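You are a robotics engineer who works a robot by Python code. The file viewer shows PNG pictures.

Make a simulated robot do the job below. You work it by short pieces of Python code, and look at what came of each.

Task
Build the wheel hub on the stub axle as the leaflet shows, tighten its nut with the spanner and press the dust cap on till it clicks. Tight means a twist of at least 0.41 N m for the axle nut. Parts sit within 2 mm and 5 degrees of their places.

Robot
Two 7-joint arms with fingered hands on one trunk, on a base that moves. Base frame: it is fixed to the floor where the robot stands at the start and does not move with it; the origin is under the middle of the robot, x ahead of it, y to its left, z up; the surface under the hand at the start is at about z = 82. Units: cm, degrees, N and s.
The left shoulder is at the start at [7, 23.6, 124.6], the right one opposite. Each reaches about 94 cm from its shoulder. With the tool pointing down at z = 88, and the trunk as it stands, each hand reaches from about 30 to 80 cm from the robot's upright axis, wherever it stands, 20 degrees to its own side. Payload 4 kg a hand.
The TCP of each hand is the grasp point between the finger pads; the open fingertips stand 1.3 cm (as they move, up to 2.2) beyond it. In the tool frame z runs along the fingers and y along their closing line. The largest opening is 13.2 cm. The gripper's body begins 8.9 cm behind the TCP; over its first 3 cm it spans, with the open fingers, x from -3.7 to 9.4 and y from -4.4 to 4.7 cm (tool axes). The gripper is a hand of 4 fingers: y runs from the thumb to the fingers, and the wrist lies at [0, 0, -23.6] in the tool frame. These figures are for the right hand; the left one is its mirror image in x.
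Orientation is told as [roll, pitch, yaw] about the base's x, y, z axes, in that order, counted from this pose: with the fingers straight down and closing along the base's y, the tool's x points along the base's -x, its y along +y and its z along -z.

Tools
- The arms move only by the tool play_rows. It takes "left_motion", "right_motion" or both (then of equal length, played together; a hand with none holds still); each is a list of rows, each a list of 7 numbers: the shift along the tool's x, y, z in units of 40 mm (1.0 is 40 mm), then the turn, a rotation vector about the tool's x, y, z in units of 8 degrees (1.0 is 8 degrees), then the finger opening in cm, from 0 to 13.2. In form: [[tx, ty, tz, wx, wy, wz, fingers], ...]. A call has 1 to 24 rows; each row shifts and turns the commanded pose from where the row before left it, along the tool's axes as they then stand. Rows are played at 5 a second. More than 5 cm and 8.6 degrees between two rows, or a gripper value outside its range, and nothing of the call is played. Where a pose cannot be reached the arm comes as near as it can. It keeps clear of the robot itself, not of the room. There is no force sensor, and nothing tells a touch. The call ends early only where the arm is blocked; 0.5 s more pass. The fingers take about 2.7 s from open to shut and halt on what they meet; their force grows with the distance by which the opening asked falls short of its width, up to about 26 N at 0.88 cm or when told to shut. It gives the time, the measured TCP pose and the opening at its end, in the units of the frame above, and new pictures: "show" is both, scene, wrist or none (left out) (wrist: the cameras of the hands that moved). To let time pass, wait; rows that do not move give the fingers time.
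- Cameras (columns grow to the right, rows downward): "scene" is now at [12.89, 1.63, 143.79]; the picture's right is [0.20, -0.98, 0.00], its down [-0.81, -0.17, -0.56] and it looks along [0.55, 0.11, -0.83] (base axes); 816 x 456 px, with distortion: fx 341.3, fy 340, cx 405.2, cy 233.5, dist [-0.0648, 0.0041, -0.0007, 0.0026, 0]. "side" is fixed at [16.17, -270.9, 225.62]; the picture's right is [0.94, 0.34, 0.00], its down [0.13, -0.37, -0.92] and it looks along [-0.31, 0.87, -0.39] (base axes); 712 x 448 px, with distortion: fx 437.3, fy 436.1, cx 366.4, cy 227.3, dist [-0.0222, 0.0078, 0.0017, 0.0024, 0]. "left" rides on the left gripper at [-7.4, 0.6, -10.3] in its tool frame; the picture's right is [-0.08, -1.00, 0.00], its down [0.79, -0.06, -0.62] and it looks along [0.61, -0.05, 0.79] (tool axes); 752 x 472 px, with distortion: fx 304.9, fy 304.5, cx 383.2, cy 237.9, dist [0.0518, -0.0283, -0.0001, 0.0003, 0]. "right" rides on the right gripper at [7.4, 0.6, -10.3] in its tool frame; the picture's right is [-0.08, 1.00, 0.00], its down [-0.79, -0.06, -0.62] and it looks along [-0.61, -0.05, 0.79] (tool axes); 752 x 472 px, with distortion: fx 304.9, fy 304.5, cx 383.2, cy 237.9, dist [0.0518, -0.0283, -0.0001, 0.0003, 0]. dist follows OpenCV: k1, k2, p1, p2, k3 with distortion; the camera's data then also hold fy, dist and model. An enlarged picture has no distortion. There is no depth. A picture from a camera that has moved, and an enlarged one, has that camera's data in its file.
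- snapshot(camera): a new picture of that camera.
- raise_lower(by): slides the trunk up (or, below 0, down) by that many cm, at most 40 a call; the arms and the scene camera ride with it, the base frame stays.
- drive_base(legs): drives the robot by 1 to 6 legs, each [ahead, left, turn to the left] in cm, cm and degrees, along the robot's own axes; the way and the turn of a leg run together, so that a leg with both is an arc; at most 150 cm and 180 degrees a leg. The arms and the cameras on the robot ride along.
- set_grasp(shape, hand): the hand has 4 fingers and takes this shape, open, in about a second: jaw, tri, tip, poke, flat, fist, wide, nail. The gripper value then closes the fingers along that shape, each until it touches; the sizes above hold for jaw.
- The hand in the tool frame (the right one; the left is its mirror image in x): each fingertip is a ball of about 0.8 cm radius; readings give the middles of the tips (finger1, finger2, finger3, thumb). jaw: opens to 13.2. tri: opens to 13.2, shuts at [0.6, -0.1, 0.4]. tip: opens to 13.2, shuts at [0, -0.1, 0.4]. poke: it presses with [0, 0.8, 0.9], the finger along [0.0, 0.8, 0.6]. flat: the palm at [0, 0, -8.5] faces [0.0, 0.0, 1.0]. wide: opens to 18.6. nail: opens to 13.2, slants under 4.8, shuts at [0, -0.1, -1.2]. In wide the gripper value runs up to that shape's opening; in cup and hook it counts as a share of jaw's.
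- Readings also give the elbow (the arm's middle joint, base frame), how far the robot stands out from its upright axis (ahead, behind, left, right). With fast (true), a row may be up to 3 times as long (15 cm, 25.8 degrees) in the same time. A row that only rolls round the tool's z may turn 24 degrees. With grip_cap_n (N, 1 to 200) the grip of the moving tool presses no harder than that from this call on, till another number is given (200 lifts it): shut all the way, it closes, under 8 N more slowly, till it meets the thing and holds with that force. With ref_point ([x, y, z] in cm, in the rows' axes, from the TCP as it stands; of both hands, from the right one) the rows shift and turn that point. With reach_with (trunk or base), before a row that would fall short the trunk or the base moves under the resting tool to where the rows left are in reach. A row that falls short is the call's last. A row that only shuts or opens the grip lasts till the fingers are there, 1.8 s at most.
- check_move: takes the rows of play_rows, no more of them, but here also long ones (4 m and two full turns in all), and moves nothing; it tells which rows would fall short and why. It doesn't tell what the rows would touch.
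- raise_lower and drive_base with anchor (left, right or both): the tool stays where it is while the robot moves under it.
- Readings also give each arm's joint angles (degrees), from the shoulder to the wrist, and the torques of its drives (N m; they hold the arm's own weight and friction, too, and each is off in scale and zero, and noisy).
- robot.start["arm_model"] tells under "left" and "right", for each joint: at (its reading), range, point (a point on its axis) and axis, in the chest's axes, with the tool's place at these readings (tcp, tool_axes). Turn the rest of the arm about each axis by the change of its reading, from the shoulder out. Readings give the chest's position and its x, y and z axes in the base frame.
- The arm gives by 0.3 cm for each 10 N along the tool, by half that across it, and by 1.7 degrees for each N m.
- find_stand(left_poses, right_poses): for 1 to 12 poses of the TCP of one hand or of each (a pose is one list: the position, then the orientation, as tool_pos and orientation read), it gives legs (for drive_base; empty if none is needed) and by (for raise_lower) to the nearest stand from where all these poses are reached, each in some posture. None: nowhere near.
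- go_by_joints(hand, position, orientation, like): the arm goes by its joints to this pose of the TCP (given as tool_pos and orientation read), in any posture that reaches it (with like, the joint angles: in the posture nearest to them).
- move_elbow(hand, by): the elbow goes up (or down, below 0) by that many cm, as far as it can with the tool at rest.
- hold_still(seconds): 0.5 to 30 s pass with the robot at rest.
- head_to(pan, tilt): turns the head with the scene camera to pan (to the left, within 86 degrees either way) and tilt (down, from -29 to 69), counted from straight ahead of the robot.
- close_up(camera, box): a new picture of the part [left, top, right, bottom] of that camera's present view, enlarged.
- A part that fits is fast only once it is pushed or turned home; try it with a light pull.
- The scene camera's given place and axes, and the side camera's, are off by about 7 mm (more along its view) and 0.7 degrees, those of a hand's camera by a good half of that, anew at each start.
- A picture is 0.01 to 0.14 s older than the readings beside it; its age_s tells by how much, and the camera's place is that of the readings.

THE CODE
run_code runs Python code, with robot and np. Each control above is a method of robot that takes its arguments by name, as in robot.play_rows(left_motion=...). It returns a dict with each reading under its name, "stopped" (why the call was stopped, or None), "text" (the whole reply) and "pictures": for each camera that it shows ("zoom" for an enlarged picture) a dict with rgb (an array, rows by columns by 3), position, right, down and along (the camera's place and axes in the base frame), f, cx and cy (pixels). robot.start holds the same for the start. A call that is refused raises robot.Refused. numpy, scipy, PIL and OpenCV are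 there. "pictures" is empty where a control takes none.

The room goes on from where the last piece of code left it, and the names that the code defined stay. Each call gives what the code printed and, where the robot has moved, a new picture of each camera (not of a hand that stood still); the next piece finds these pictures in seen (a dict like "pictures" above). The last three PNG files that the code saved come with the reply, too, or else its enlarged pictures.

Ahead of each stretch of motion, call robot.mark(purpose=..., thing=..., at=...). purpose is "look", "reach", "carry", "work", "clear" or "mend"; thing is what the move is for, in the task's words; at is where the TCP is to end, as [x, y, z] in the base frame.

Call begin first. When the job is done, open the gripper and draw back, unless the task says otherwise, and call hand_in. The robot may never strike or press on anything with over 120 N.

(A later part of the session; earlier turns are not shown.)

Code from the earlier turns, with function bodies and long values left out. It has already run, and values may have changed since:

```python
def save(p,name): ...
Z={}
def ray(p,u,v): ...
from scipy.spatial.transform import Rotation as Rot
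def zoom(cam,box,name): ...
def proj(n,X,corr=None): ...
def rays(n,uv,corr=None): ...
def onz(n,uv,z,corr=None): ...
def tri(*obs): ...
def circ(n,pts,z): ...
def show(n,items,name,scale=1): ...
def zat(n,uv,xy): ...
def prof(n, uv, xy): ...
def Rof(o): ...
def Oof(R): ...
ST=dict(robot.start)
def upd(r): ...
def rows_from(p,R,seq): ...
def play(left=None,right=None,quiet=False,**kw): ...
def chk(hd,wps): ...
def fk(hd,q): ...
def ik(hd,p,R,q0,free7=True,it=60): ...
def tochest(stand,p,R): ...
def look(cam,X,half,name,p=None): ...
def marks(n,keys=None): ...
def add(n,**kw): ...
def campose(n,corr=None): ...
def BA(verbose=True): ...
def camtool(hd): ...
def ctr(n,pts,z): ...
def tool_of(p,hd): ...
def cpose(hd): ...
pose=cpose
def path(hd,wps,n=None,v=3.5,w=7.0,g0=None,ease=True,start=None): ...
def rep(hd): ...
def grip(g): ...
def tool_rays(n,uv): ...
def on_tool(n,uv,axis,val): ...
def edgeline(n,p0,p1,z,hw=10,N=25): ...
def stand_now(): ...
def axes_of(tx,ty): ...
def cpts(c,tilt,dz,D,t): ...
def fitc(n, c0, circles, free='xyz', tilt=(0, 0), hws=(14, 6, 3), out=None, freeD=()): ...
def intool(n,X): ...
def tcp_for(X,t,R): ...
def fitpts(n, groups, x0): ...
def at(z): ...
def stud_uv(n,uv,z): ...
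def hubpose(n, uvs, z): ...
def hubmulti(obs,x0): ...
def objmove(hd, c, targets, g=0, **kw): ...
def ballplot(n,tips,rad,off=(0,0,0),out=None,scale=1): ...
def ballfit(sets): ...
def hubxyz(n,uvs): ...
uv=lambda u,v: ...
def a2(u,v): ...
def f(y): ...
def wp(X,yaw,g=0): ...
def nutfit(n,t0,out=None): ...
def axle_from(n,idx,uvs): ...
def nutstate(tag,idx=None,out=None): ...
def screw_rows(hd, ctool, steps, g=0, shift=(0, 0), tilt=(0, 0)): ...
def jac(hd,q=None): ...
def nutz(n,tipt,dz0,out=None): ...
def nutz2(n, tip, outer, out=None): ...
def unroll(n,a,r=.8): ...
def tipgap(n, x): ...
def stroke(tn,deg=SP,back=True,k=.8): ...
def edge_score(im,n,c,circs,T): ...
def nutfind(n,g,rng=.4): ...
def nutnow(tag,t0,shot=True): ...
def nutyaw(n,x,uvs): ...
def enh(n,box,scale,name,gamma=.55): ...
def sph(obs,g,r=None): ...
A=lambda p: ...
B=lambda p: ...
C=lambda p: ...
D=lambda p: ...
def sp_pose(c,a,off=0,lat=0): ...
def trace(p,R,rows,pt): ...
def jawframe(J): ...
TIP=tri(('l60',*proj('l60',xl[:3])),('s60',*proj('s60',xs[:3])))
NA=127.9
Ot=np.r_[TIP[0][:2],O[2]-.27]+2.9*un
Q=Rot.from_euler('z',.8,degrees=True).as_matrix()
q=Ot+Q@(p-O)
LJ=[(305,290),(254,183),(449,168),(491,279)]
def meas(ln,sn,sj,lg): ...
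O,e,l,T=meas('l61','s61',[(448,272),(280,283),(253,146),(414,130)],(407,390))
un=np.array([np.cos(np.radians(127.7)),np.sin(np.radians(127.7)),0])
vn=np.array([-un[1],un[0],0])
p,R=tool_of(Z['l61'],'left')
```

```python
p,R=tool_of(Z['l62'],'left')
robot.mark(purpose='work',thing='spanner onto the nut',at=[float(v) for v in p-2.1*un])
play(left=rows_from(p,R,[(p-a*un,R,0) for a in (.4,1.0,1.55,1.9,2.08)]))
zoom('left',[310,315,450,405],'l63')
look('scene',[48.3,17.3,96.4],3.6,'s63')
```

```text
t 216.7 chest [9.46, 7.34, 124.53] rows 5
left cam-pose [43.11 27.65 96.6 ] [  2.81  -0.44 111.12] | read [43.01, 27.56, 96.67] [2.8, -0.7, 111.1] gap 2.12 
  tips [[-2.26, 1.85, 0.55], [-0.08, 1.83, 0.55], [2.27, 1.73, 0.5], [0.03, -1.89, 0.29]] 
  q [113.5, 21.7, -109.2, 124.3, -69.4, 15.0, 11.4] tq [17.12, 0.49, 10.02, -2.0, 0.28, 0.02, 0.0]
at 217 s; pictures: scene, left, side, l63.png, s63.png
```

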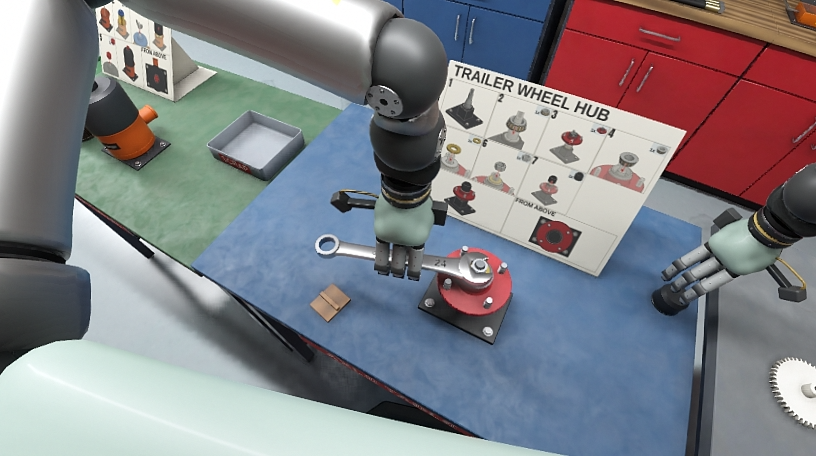

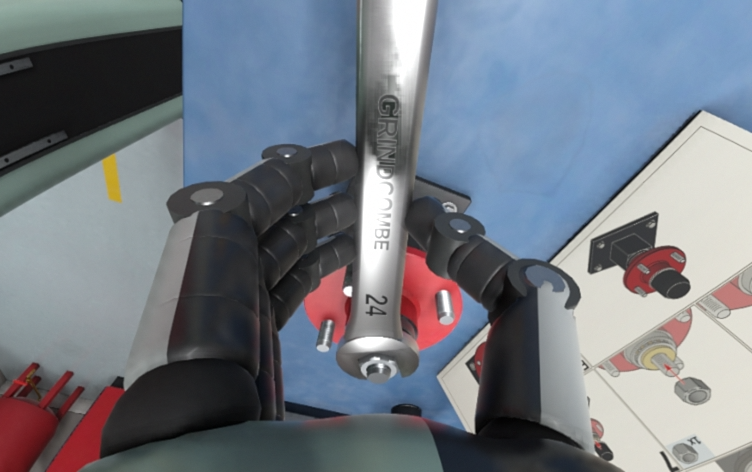

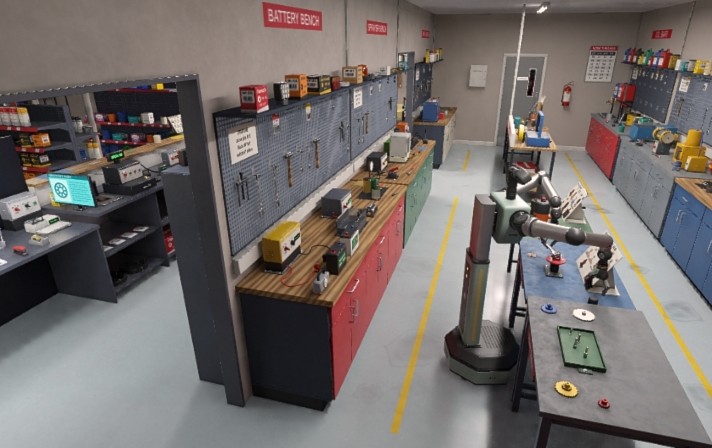

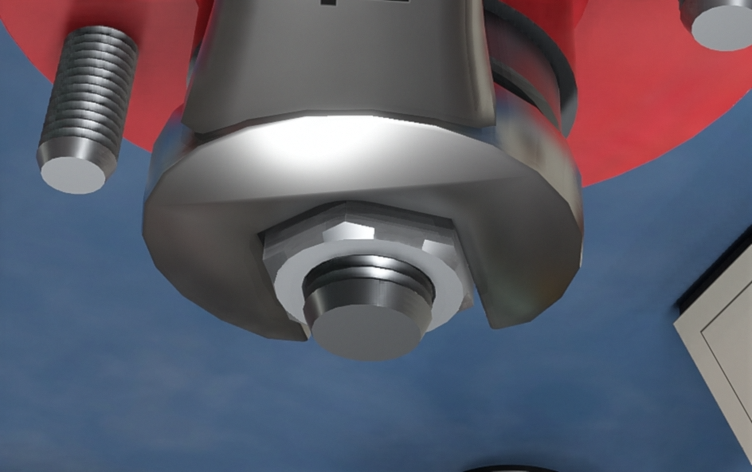

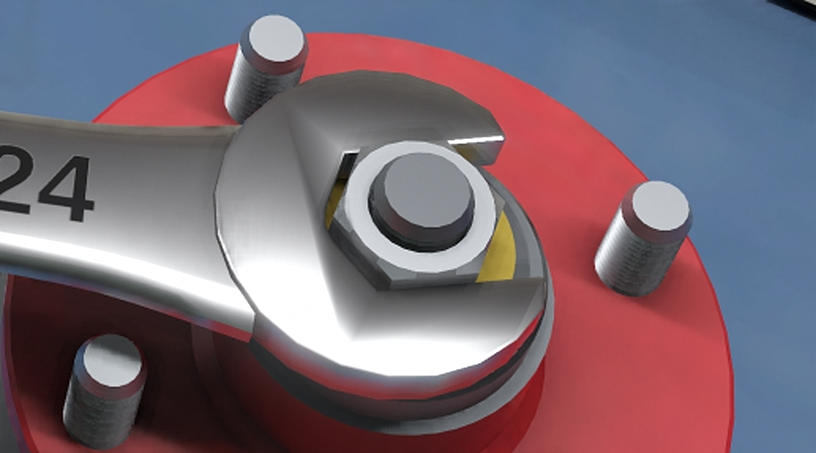

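```python
xs=fitc('s63',np.array([48.32,16.84,97.1]),[(0,1.333)],'xy',hws=(10,5,2))
xl=fitc('l63',onz('l63',(367,332),97.1),[(0,1.333)],'xy',hws=(8,4,2))
T=tri(('l63',*proj('l63',xl[:3])),('s63',*proj('s63',xs[:3])));CTOOL=intool('l63',T[0]);print(T,CTOOL)
TQ0=np.array([16.8,0,9.4,-2.05,.15,.02,-.02])
def twist():
    Jv,Jw=jac('left');t=np.array(ST['left_joint torques'])-TQ0
    A_=np.c_[Jv[0],Jv[1],Jw[2]];w=np.array([1/.8,1/.6,1/.6,1/.4,1/.1,1/.1,1/.05])
    x=np.linalg.lstsq(A_*w[:,None],t*w,rcond=None)[0]     # what the hand exerts
    p,R=pose('left');r=-(R@CTOOL)/100;Tz=r[0]*x[1]-r[1]*x[0]+x[2]
    rad=(r[:2]@x[:2])/np.hypot(*r[:2])
    print('t %.1f yaw %.1f F'%(ST['time_s'],ST['left_orientation'][2]),x[:2].round(1),'radial %.1f Mz %.2f  cw twist %.2f'%(rad,x[2],-Tz),ST['left_joint torques'][4:],'gap',ST['left_finger_gap'],[t_[1] for t_ in ST['left_fingertips']])
    return -Tz
twist()
def turn(steps,dz=0,shift=(0,0)):
    rows=screw_rows('left',CTOOL,[(a,dz*a/steps[-1]) for a in steps],0,shift);play(left=rows,quiet=True);return twist()
p,R=pose('left');c=p+R@CTOOL;e_=c+Rot.from_euler('z',-30,degrees=True).as_matrix()@(p-c)
robot.mark(purpose='work',thing='axle nut',at=[float(v) for v in e_])
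turn([2,4],shift=tuple(-.06*un[:2]))
zoom('left',[310,315,450,405],'l64')
look('scene',[48.3,17.3,96.4],3.6,'s64')
```

```text
s63 c [48.33  16.853 97.1  ] tilt [0. 0.] D [1.333] med 0.05 N 89
l63 c [48.144 17.044 97.1  ] tilt [0. 0.] D [1.333] med 0.25 N 88
(array([48.29, 16.85, 97.02]), [0.07, 0.07]) [11.942 -0.915 -0.559]
t 216.7 yaw 111.1 F [ 0.1 -0.4] radial -0.4 Mz 0.02  cw twist -0.03 [0.28, 0.02, 0.0] gap 2.12 [1.85, 1.83, 1.73, -1.89]
t 217.6 yaw 106.9 F [3.2 0.1] radial -1.1 Mz -0.05  cw twist 0.41 [0.33, -0.69, -0.08] gap 2.16 [1.85, 1.83, 1.73, -1.89]
at 218 s; pictures: scene, left, side, l64.png, s64.png
```

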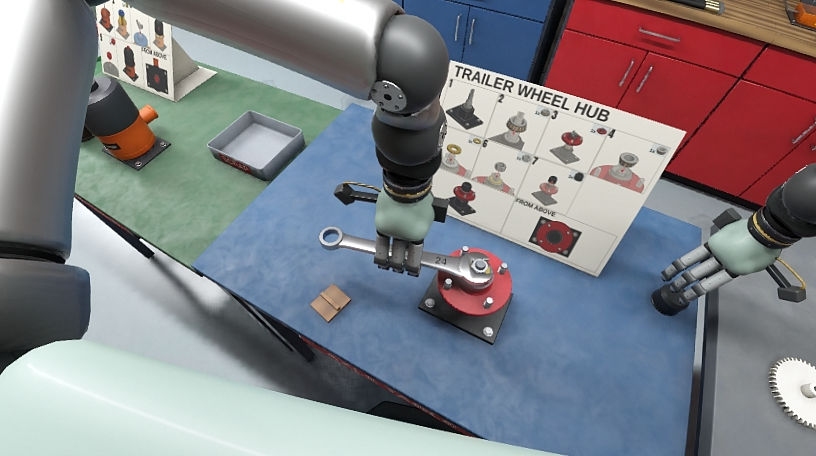

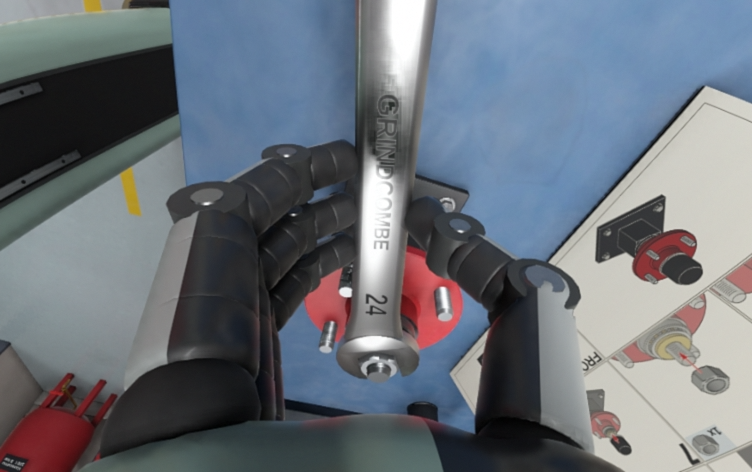

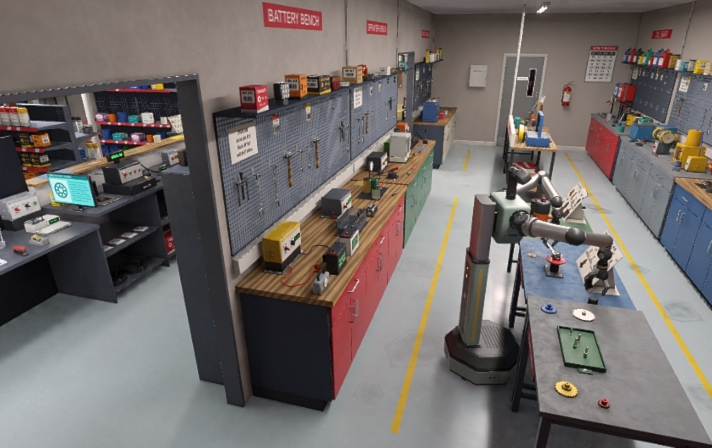

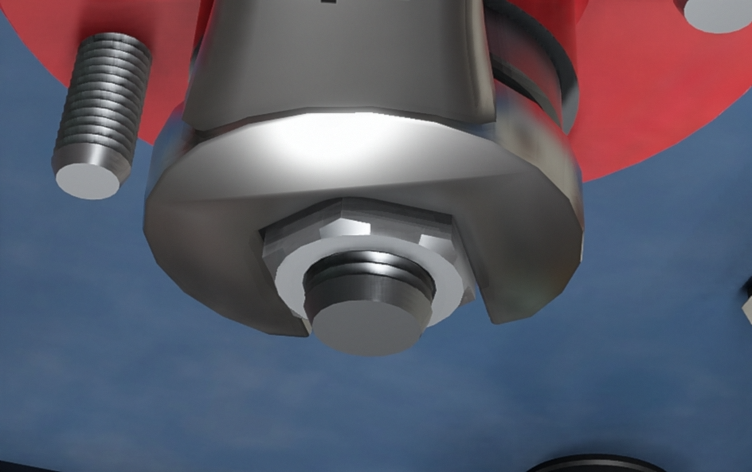

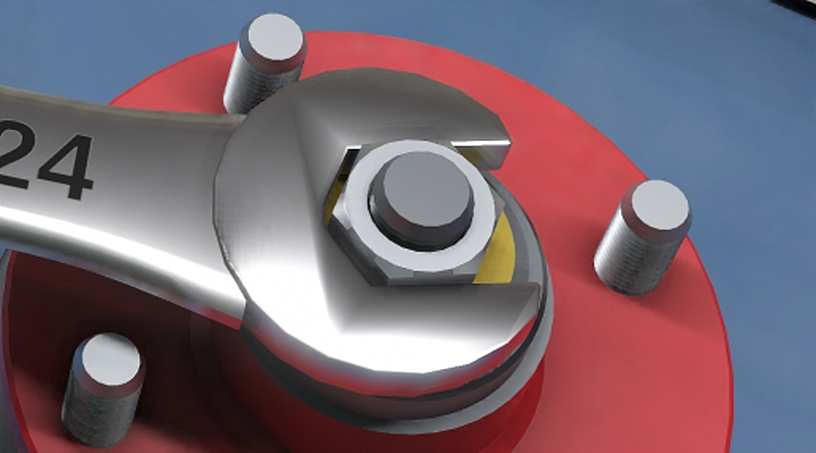

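```python
def nutang(n):
    # the nut's direction from its two near corners on the chamfer
    return None
turn([1.5,3])
zoom('left',[310,315,450,405],'l65')
look('scene',[48.3,17.3,96.4],3.6,'s65')
```

```text
t 218.3 yaw 103.9 F [ 2.6 -0.4] radial -1.2 Mz -0.10  cw twist 0.38 [0.45, -0.56, -0.12] gap 2.0 [1.85, 1.83, 1.73, -1.89]
at 218 s; pictures: scene, left, side, l65.png, s65.png
```

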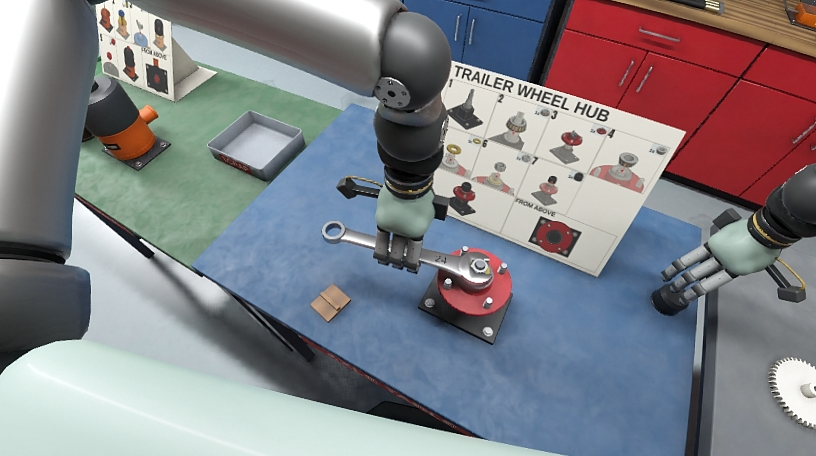

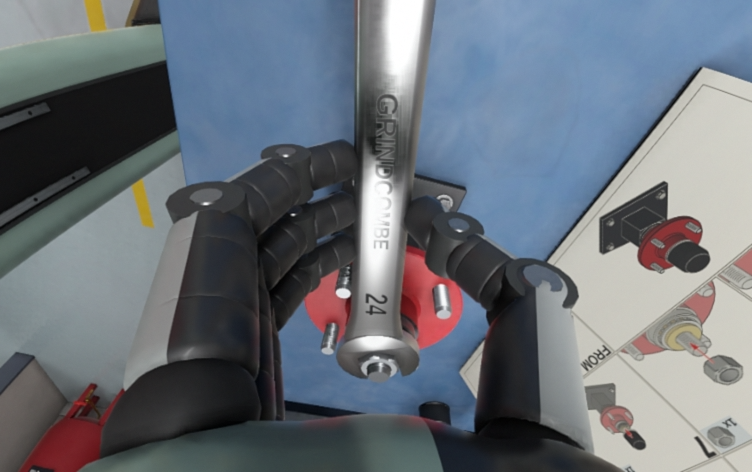

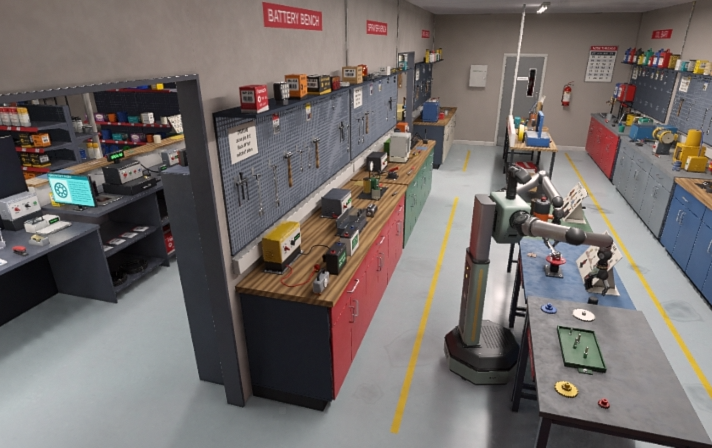

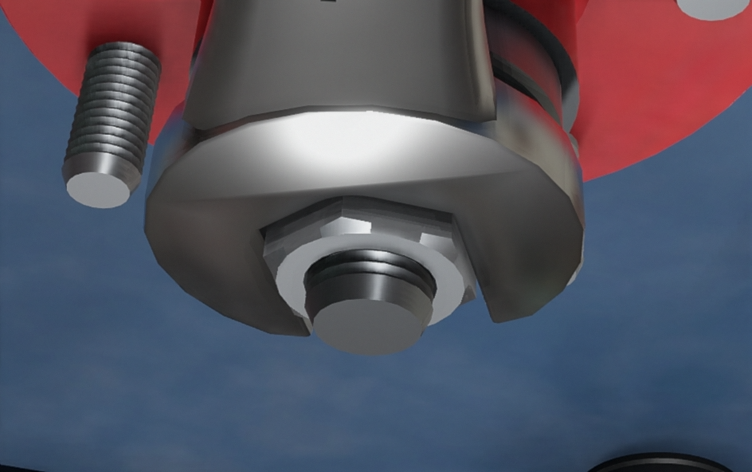

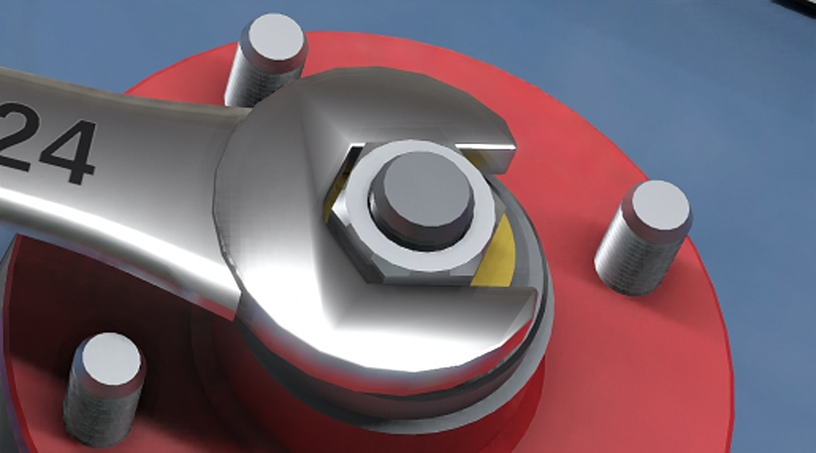

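```python
turn([2,4.7,7])
zoom('left',[310,315,450,405],'l66')
look('scene',[48.3,17.3,96.4],3.6,'s66')
```

```text
t 219.3 yaw 97.0 F [3.  0.8] radial 0.2 Mz -0.09  cw twist 0.47 [0.16, -0.67, -0.12] gap 2.0 [1.96, 1.83, 1.73, -1.89]
at 219 s; pictures: scene, left, side, l66.png, s66.png
```

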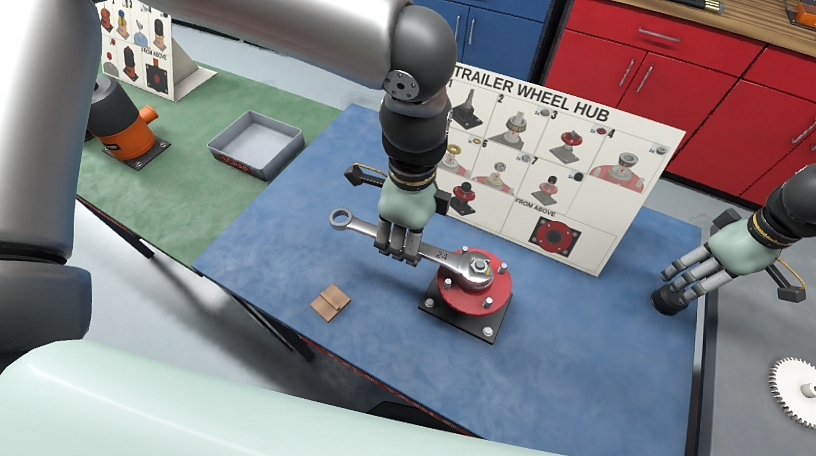

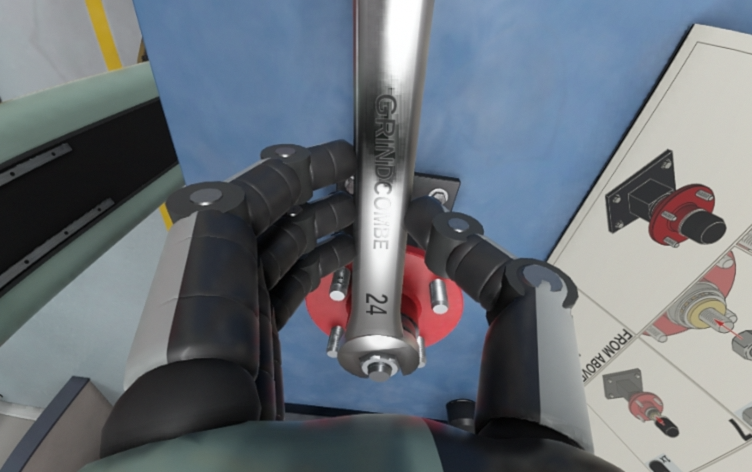

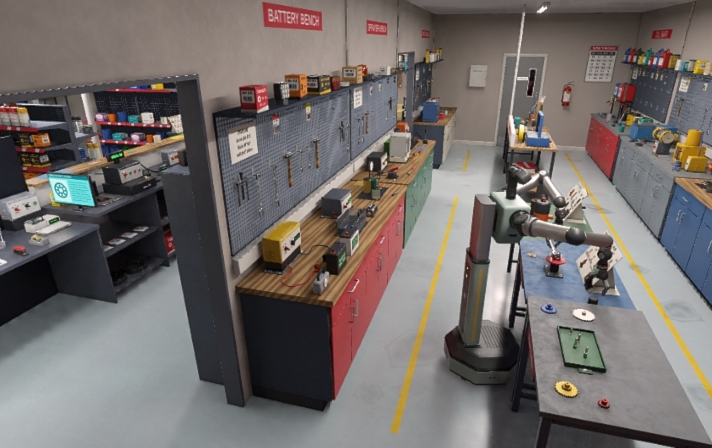

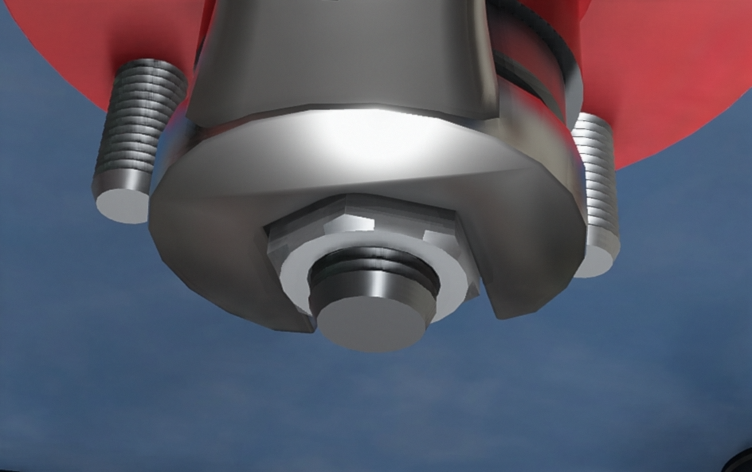

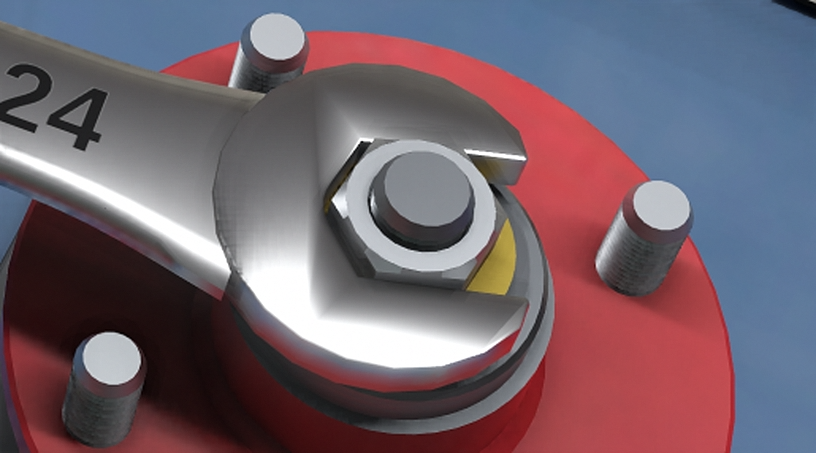

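```python
turn([2,5.5,9,12],dz=.06)
print(ST['left_tool_pos'],ST['left_orientation'])
zoom('left',[310,315,450,405],'l67')
look('scene',[48.3,17.3,96.4],3.6,'s67')
```

```text
t 220.5 yaw 85.1 F [4.9 1.5] radial 1.5 Mz -0.06  cw twist 0.65 [0.18, -1.11, -0.09] gap 2.01 [1.96, 1.83, 1.73, -1.89]
[48.36, 28.61, 96.62] [3.0, -0.3, 85.1]
at 221 s; pictures: scene, left, side, l67.png, s67.png
```

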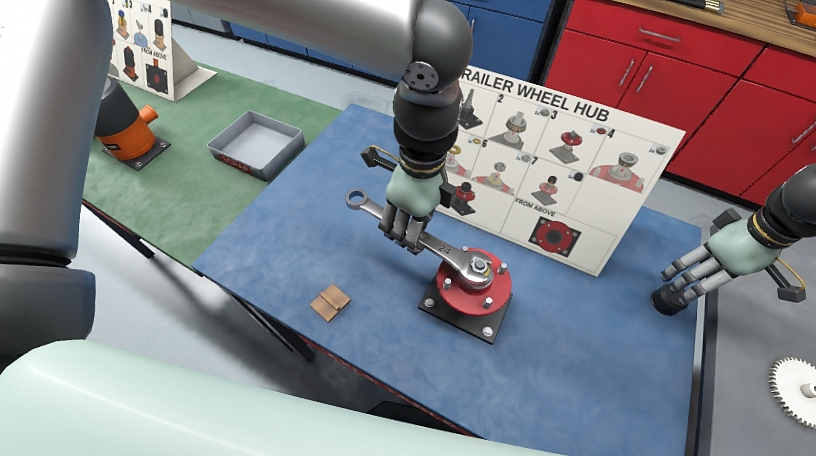

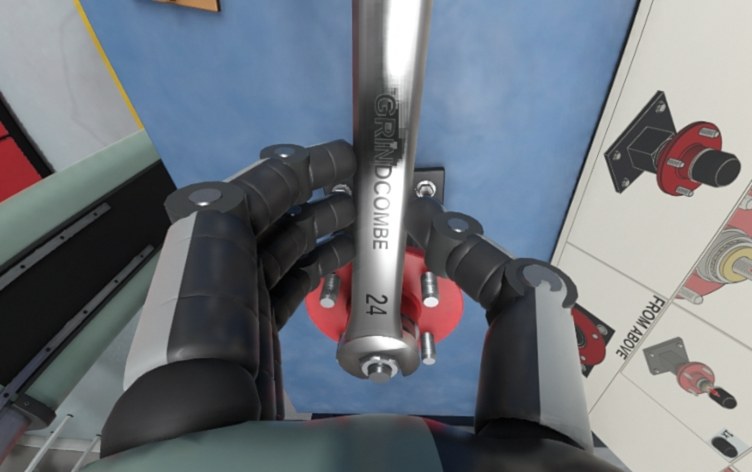

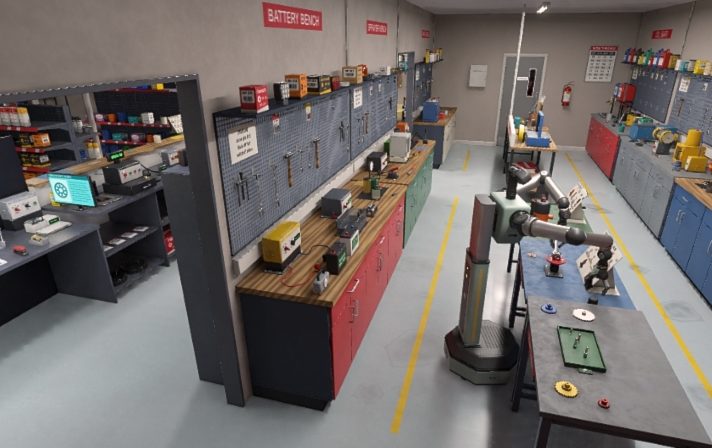

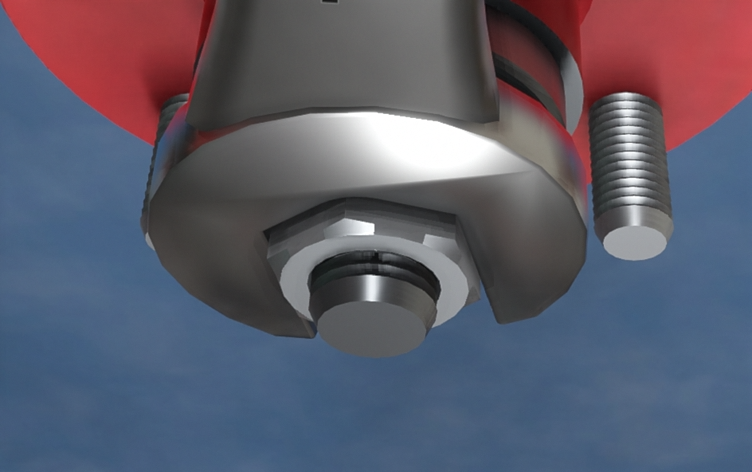

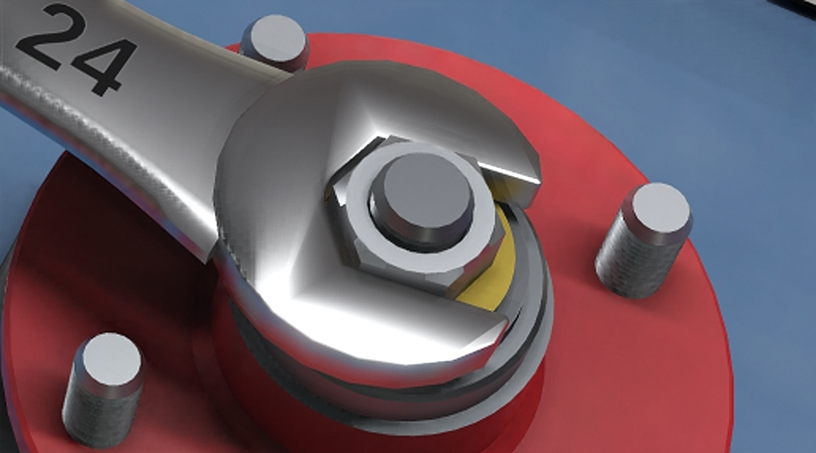

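```python
turn([2,5.5,9.5,13,16],dz=.04)
print(ST['left_tool_pos'],ST['left_orientation'])
zoom('left',[310,315,450,405],'l68')
look('scene',[48.3,17.3,96.4],3.6,'s68')
```

```text
t 222.0 yaw 69.2 F [6.2 1.3] radial 3.0 Mz -0.13  cw twist 0.80 [0.49, -1.33, -0.17] gap 1.97 [1.96, 1.91, 1.73, -1.89]
[51.37, 28.05, 96.58] [3.1, -0.1, 69.2]
at 222 s; pictures: scene, left, side, l68.png, s68.png
```

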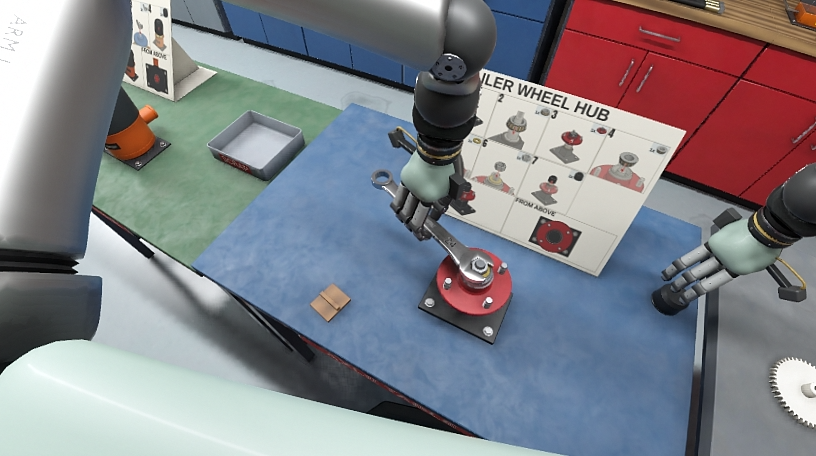

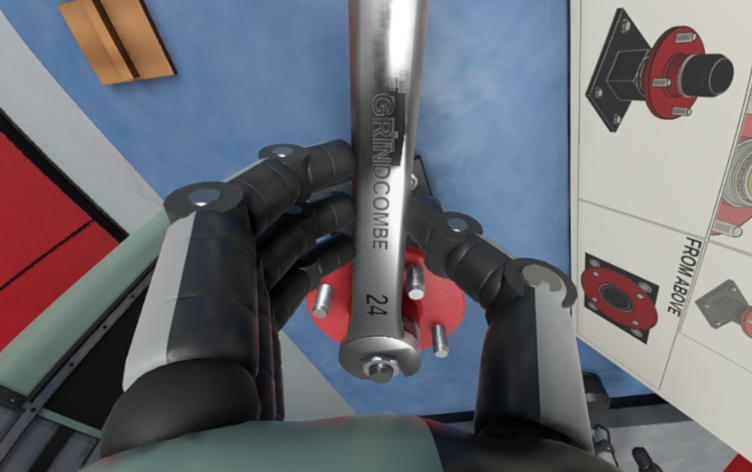

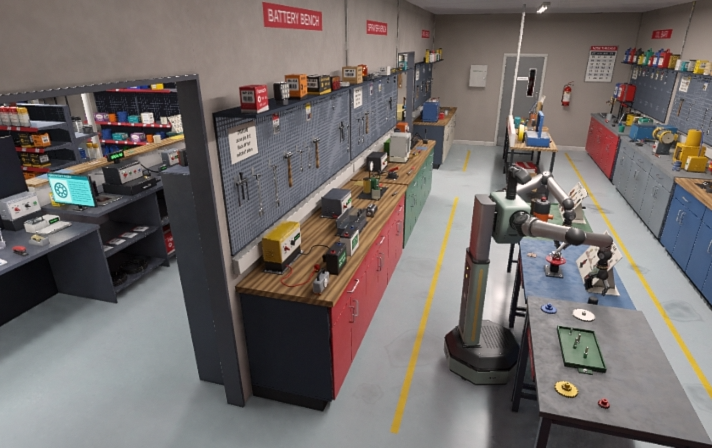

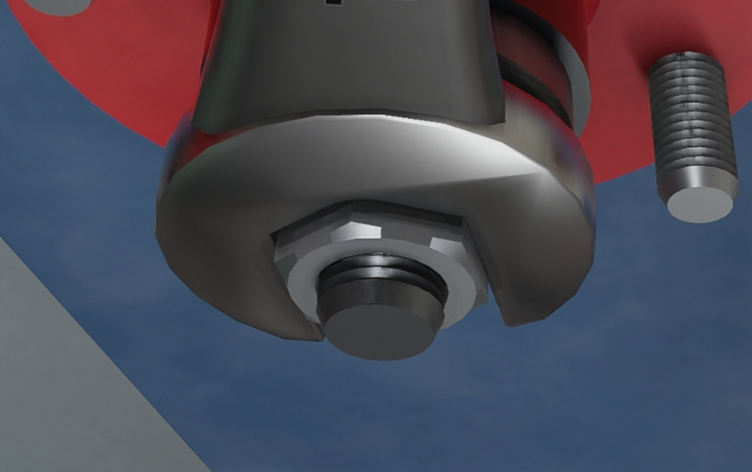

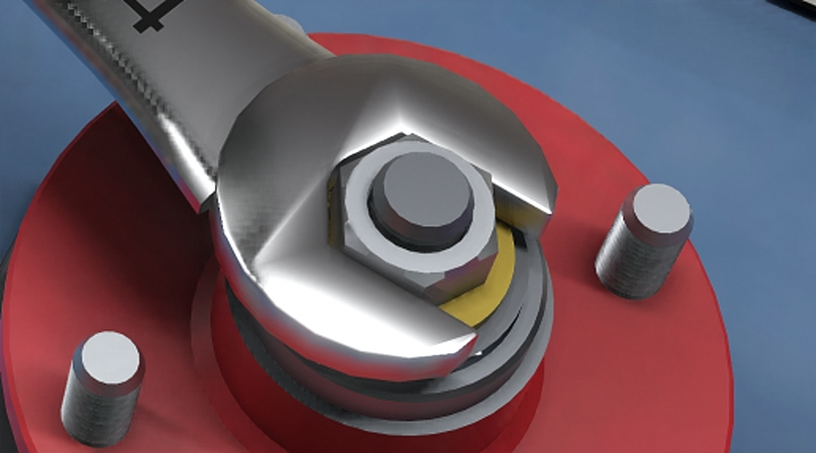

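```python
turn([2,5,7.5,9],dz=.02,shift=(-.02,-.04))
print(ST['left_tool_pos'],ST['left_orientation'])
zoom('left',[310,315,450,405],'l69')
look('scene',[48.3,17.3,96.4],3.6,'s69')
```

```text
t 223.3 yaw 60.2 F [6.1 0.4] radial 3.0 Mz -0.14  cw twist 0.78 [0.76, -1.18, -0.18] gap 1.96 [1.96, 1.88, 1.82, -1.83]
[53.17, 27.45, 96.55] [3.2, -0.2, 60.2]
at 223 s; pictures: scene, left, side, l69.png, s69.png
```

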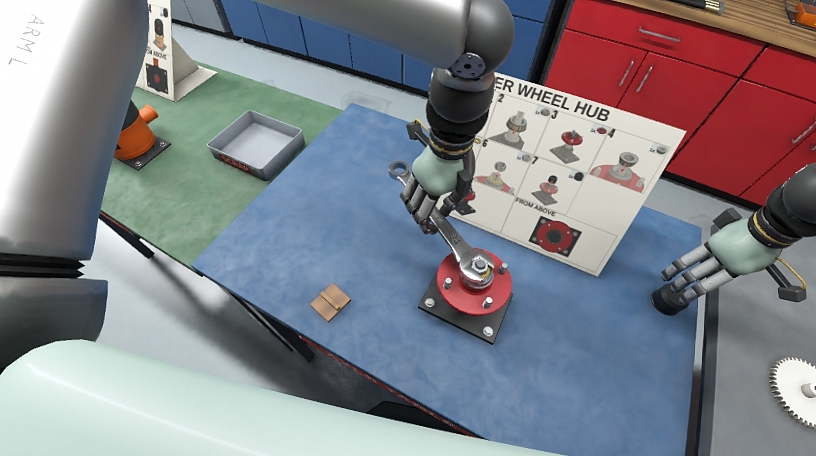

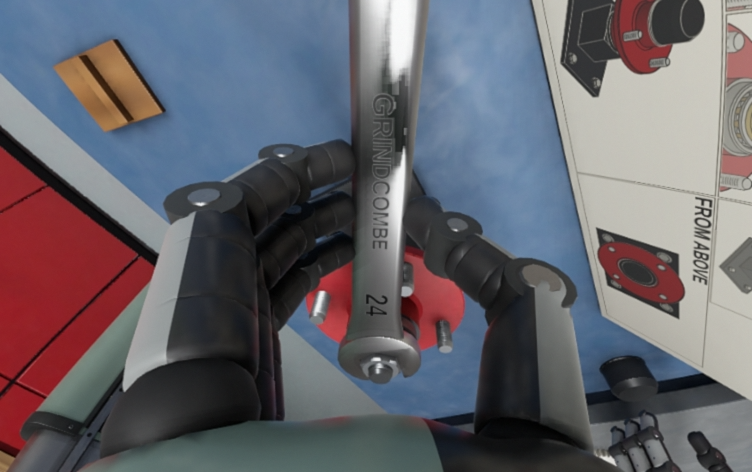

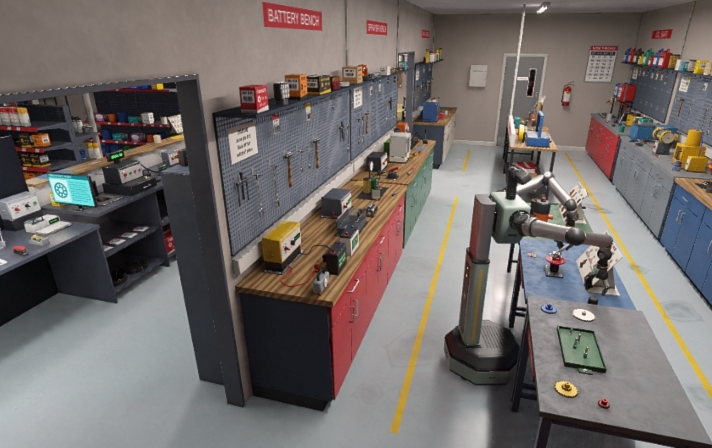

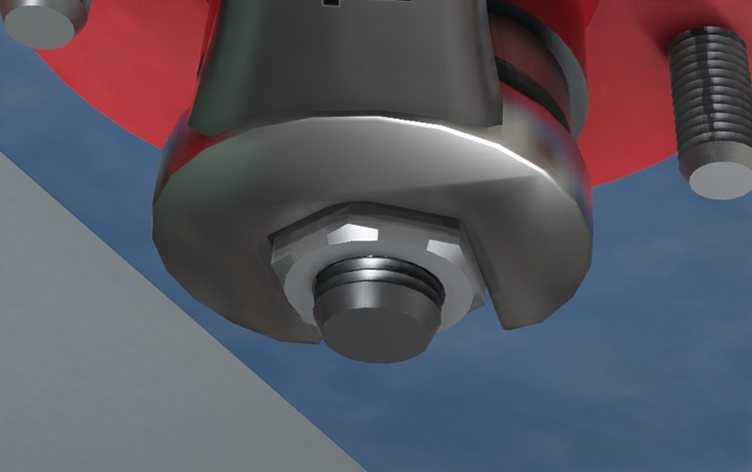

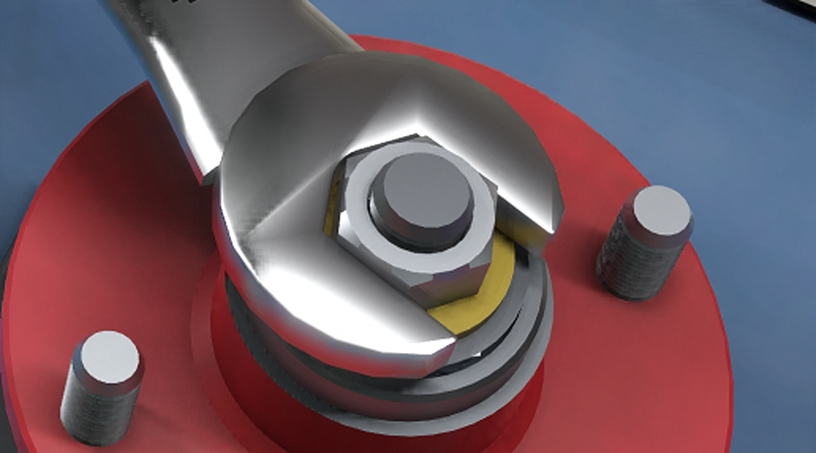

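```python
TQL=np.array(ST['left_joint torques'])
p,R=pose('left');c=p+R@CTOOL;Q=Rot.from_euler('z',1.9,degrees=True).as_matrix();p1=c+Q@(p-c);R1=Q@R
a=np.radians(Oof(R1)[2]+16.7);uo=np.array([np.cos(a),np.sin(a),0]);print(np.degrees(a))
robot.mark(purpose='clear',thing='spanner off the nut',at=[float(v) for v in p1+3.6*uo])
play(left=rows_from(p,R,[(p1,R1,0)]+[(p1+s*uo,R1,0) for s in (.15,.7,1.6,2.7,3.6)]))
twist();print('loaded',TQL)
TQ0=np.array(ST['left_joint torques']);Jv,Jw=jac('left');t=TQL-TQ0;print(t.round(2))
A_=np.c_[Jv[0],Jv[1],Jw[2]];print('big joints only',np.linalg.lstsq(Jv.T[:4],t[:4],rcond=None)[0].round(1),'wrist',np.linalg.solve(A_[4:],t[4:]).round(2))
x=np.linalg.solve(A_[4:],t[4:]);r=-(R@CTOOL)/100;print('twist',-(r[0]*x[1]-r[1]*x[0]+x[2]))
look('scene',[48.3,17.3,96.4],3.6,'s70')
zoom('left',[260,110,510,270],'l70')
```

```text
78.8565628989003
t 224.9 chest [9.51, 7.44, 124.66] rows 6
left cam-pose [53.95 31.13 96.4 ] [ 3.09 -0.29 61.85] | read [53.75, 30.94, 96.47] [3.1, -0.4, 61.7] gap 1.95 
  tips [[-2.35, 1.76, 0.46], [-0.03, 1.85, 0.53], [2.38, 1.82, 0.6], [0.01, -1.88, 0.3]] 
  q [116.4, 13.5, -119.5, 101.1, -65.6, 22.2, -54.1] tq [20.51, 1.06, 8.8, -3.22, -0.22, 0.0, 0.05]
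t 224.9 yaw 61.7 F [0.2 1.4] radial 1.3 Mz 0.09  cw twist -0.13 [-0.22, 0.0, 0.05] gap 1.95 [1.76, 1.85, 1.82, -1.88]
loaded [20.39  2.08 10.23 -5.39  0.76 -1.18 -0.18]
[-0.12  1.02  1.43 -2.17  0.98 -1.18 -0.23]
big joints only [ 7.1 -1.  -2.9] wrist [ 5.77 -0.55 -0.23]
twist 0.8838067357162759
at 225 s; pictures: scene, left, side, s70.png, l70.png
```

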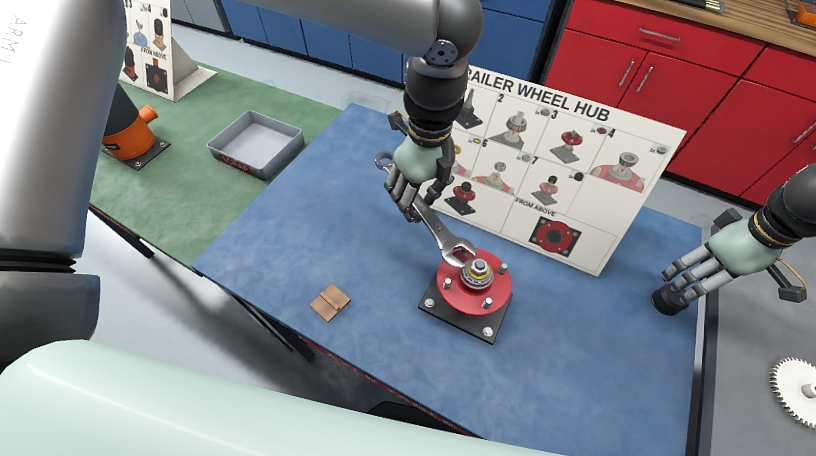

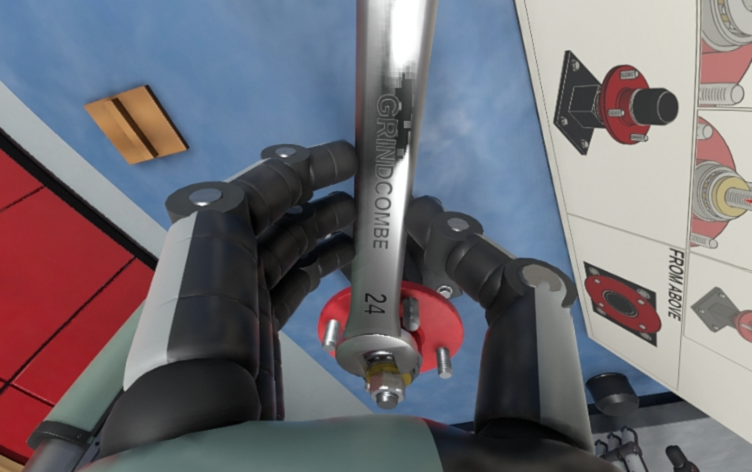

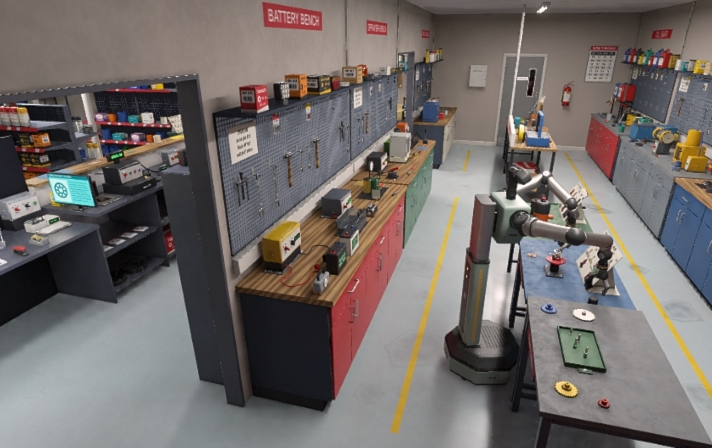

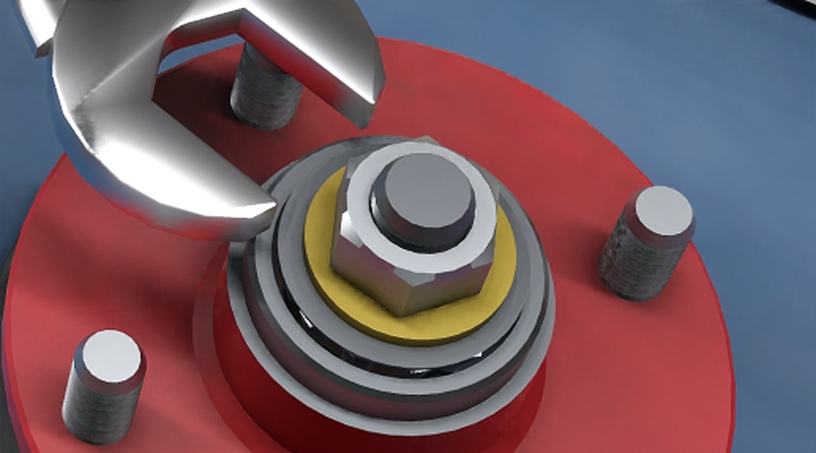

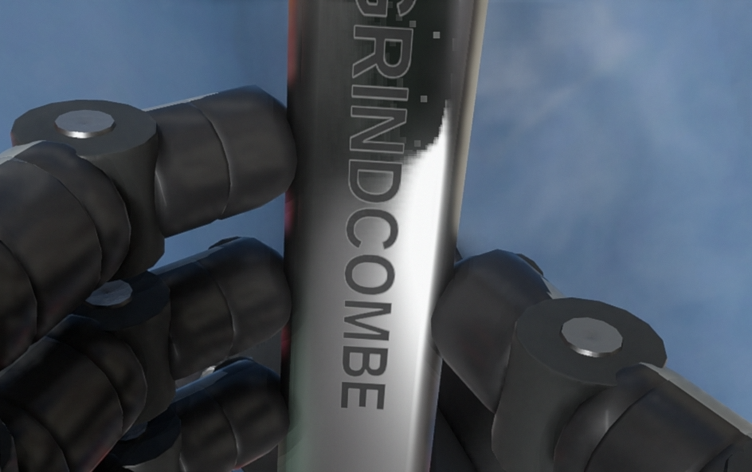

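```python
look('right',[68.92,-16.91,84],3.6,'r31')
look('scene',[68.92,-16.91,84],4,'s71')
look('side',[68.92,-16.91,84],5,'d71')
```

```text
at 225 s; pictures: r31.png, s71.png, d71.png
```

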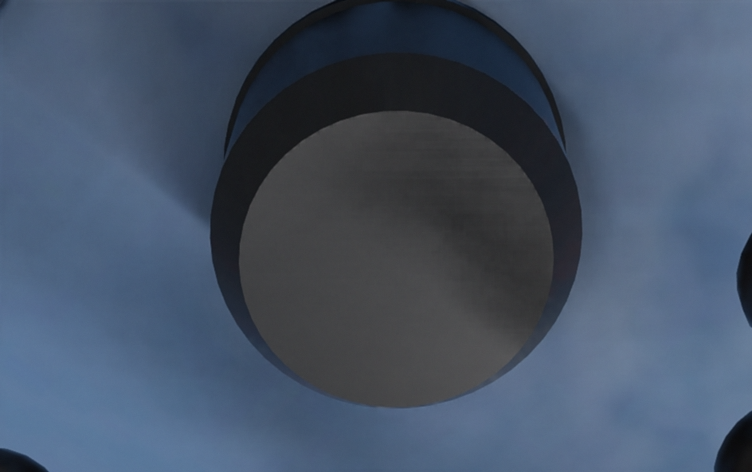

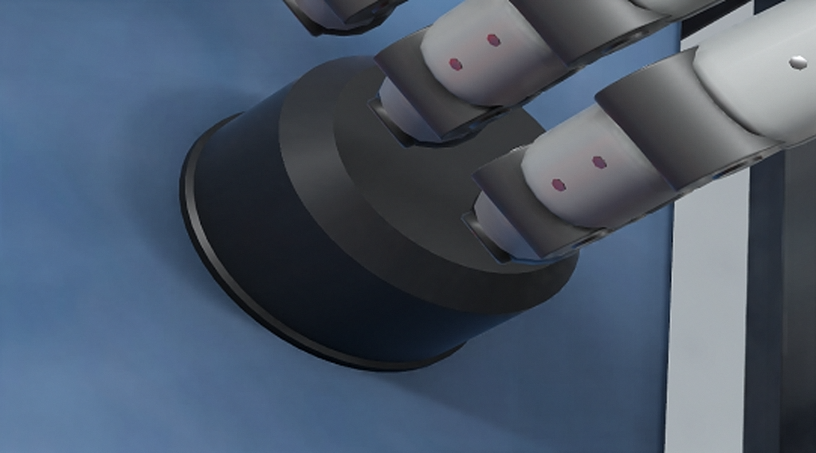

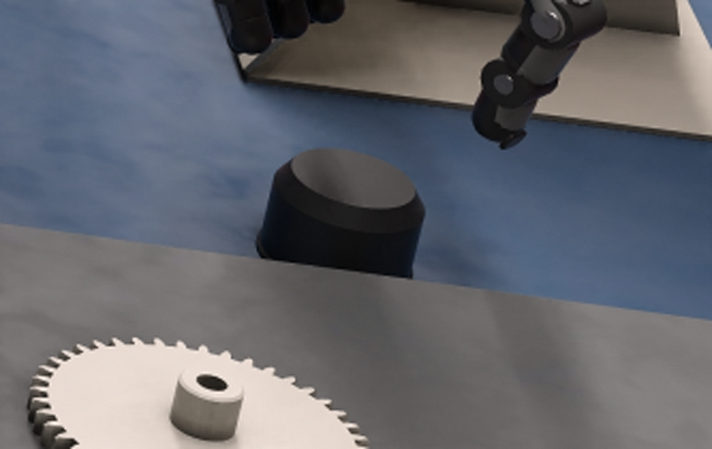

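```python
zoom('left',[545,40,695,170],'lf1')
zoom('scene',[525,160,595,215],'lf2')
look('side',[48.28,16.84,95],4.5,'d72')
```

```text
at 225 s; pictures: lf1.png, lf2.png, d72.png
```

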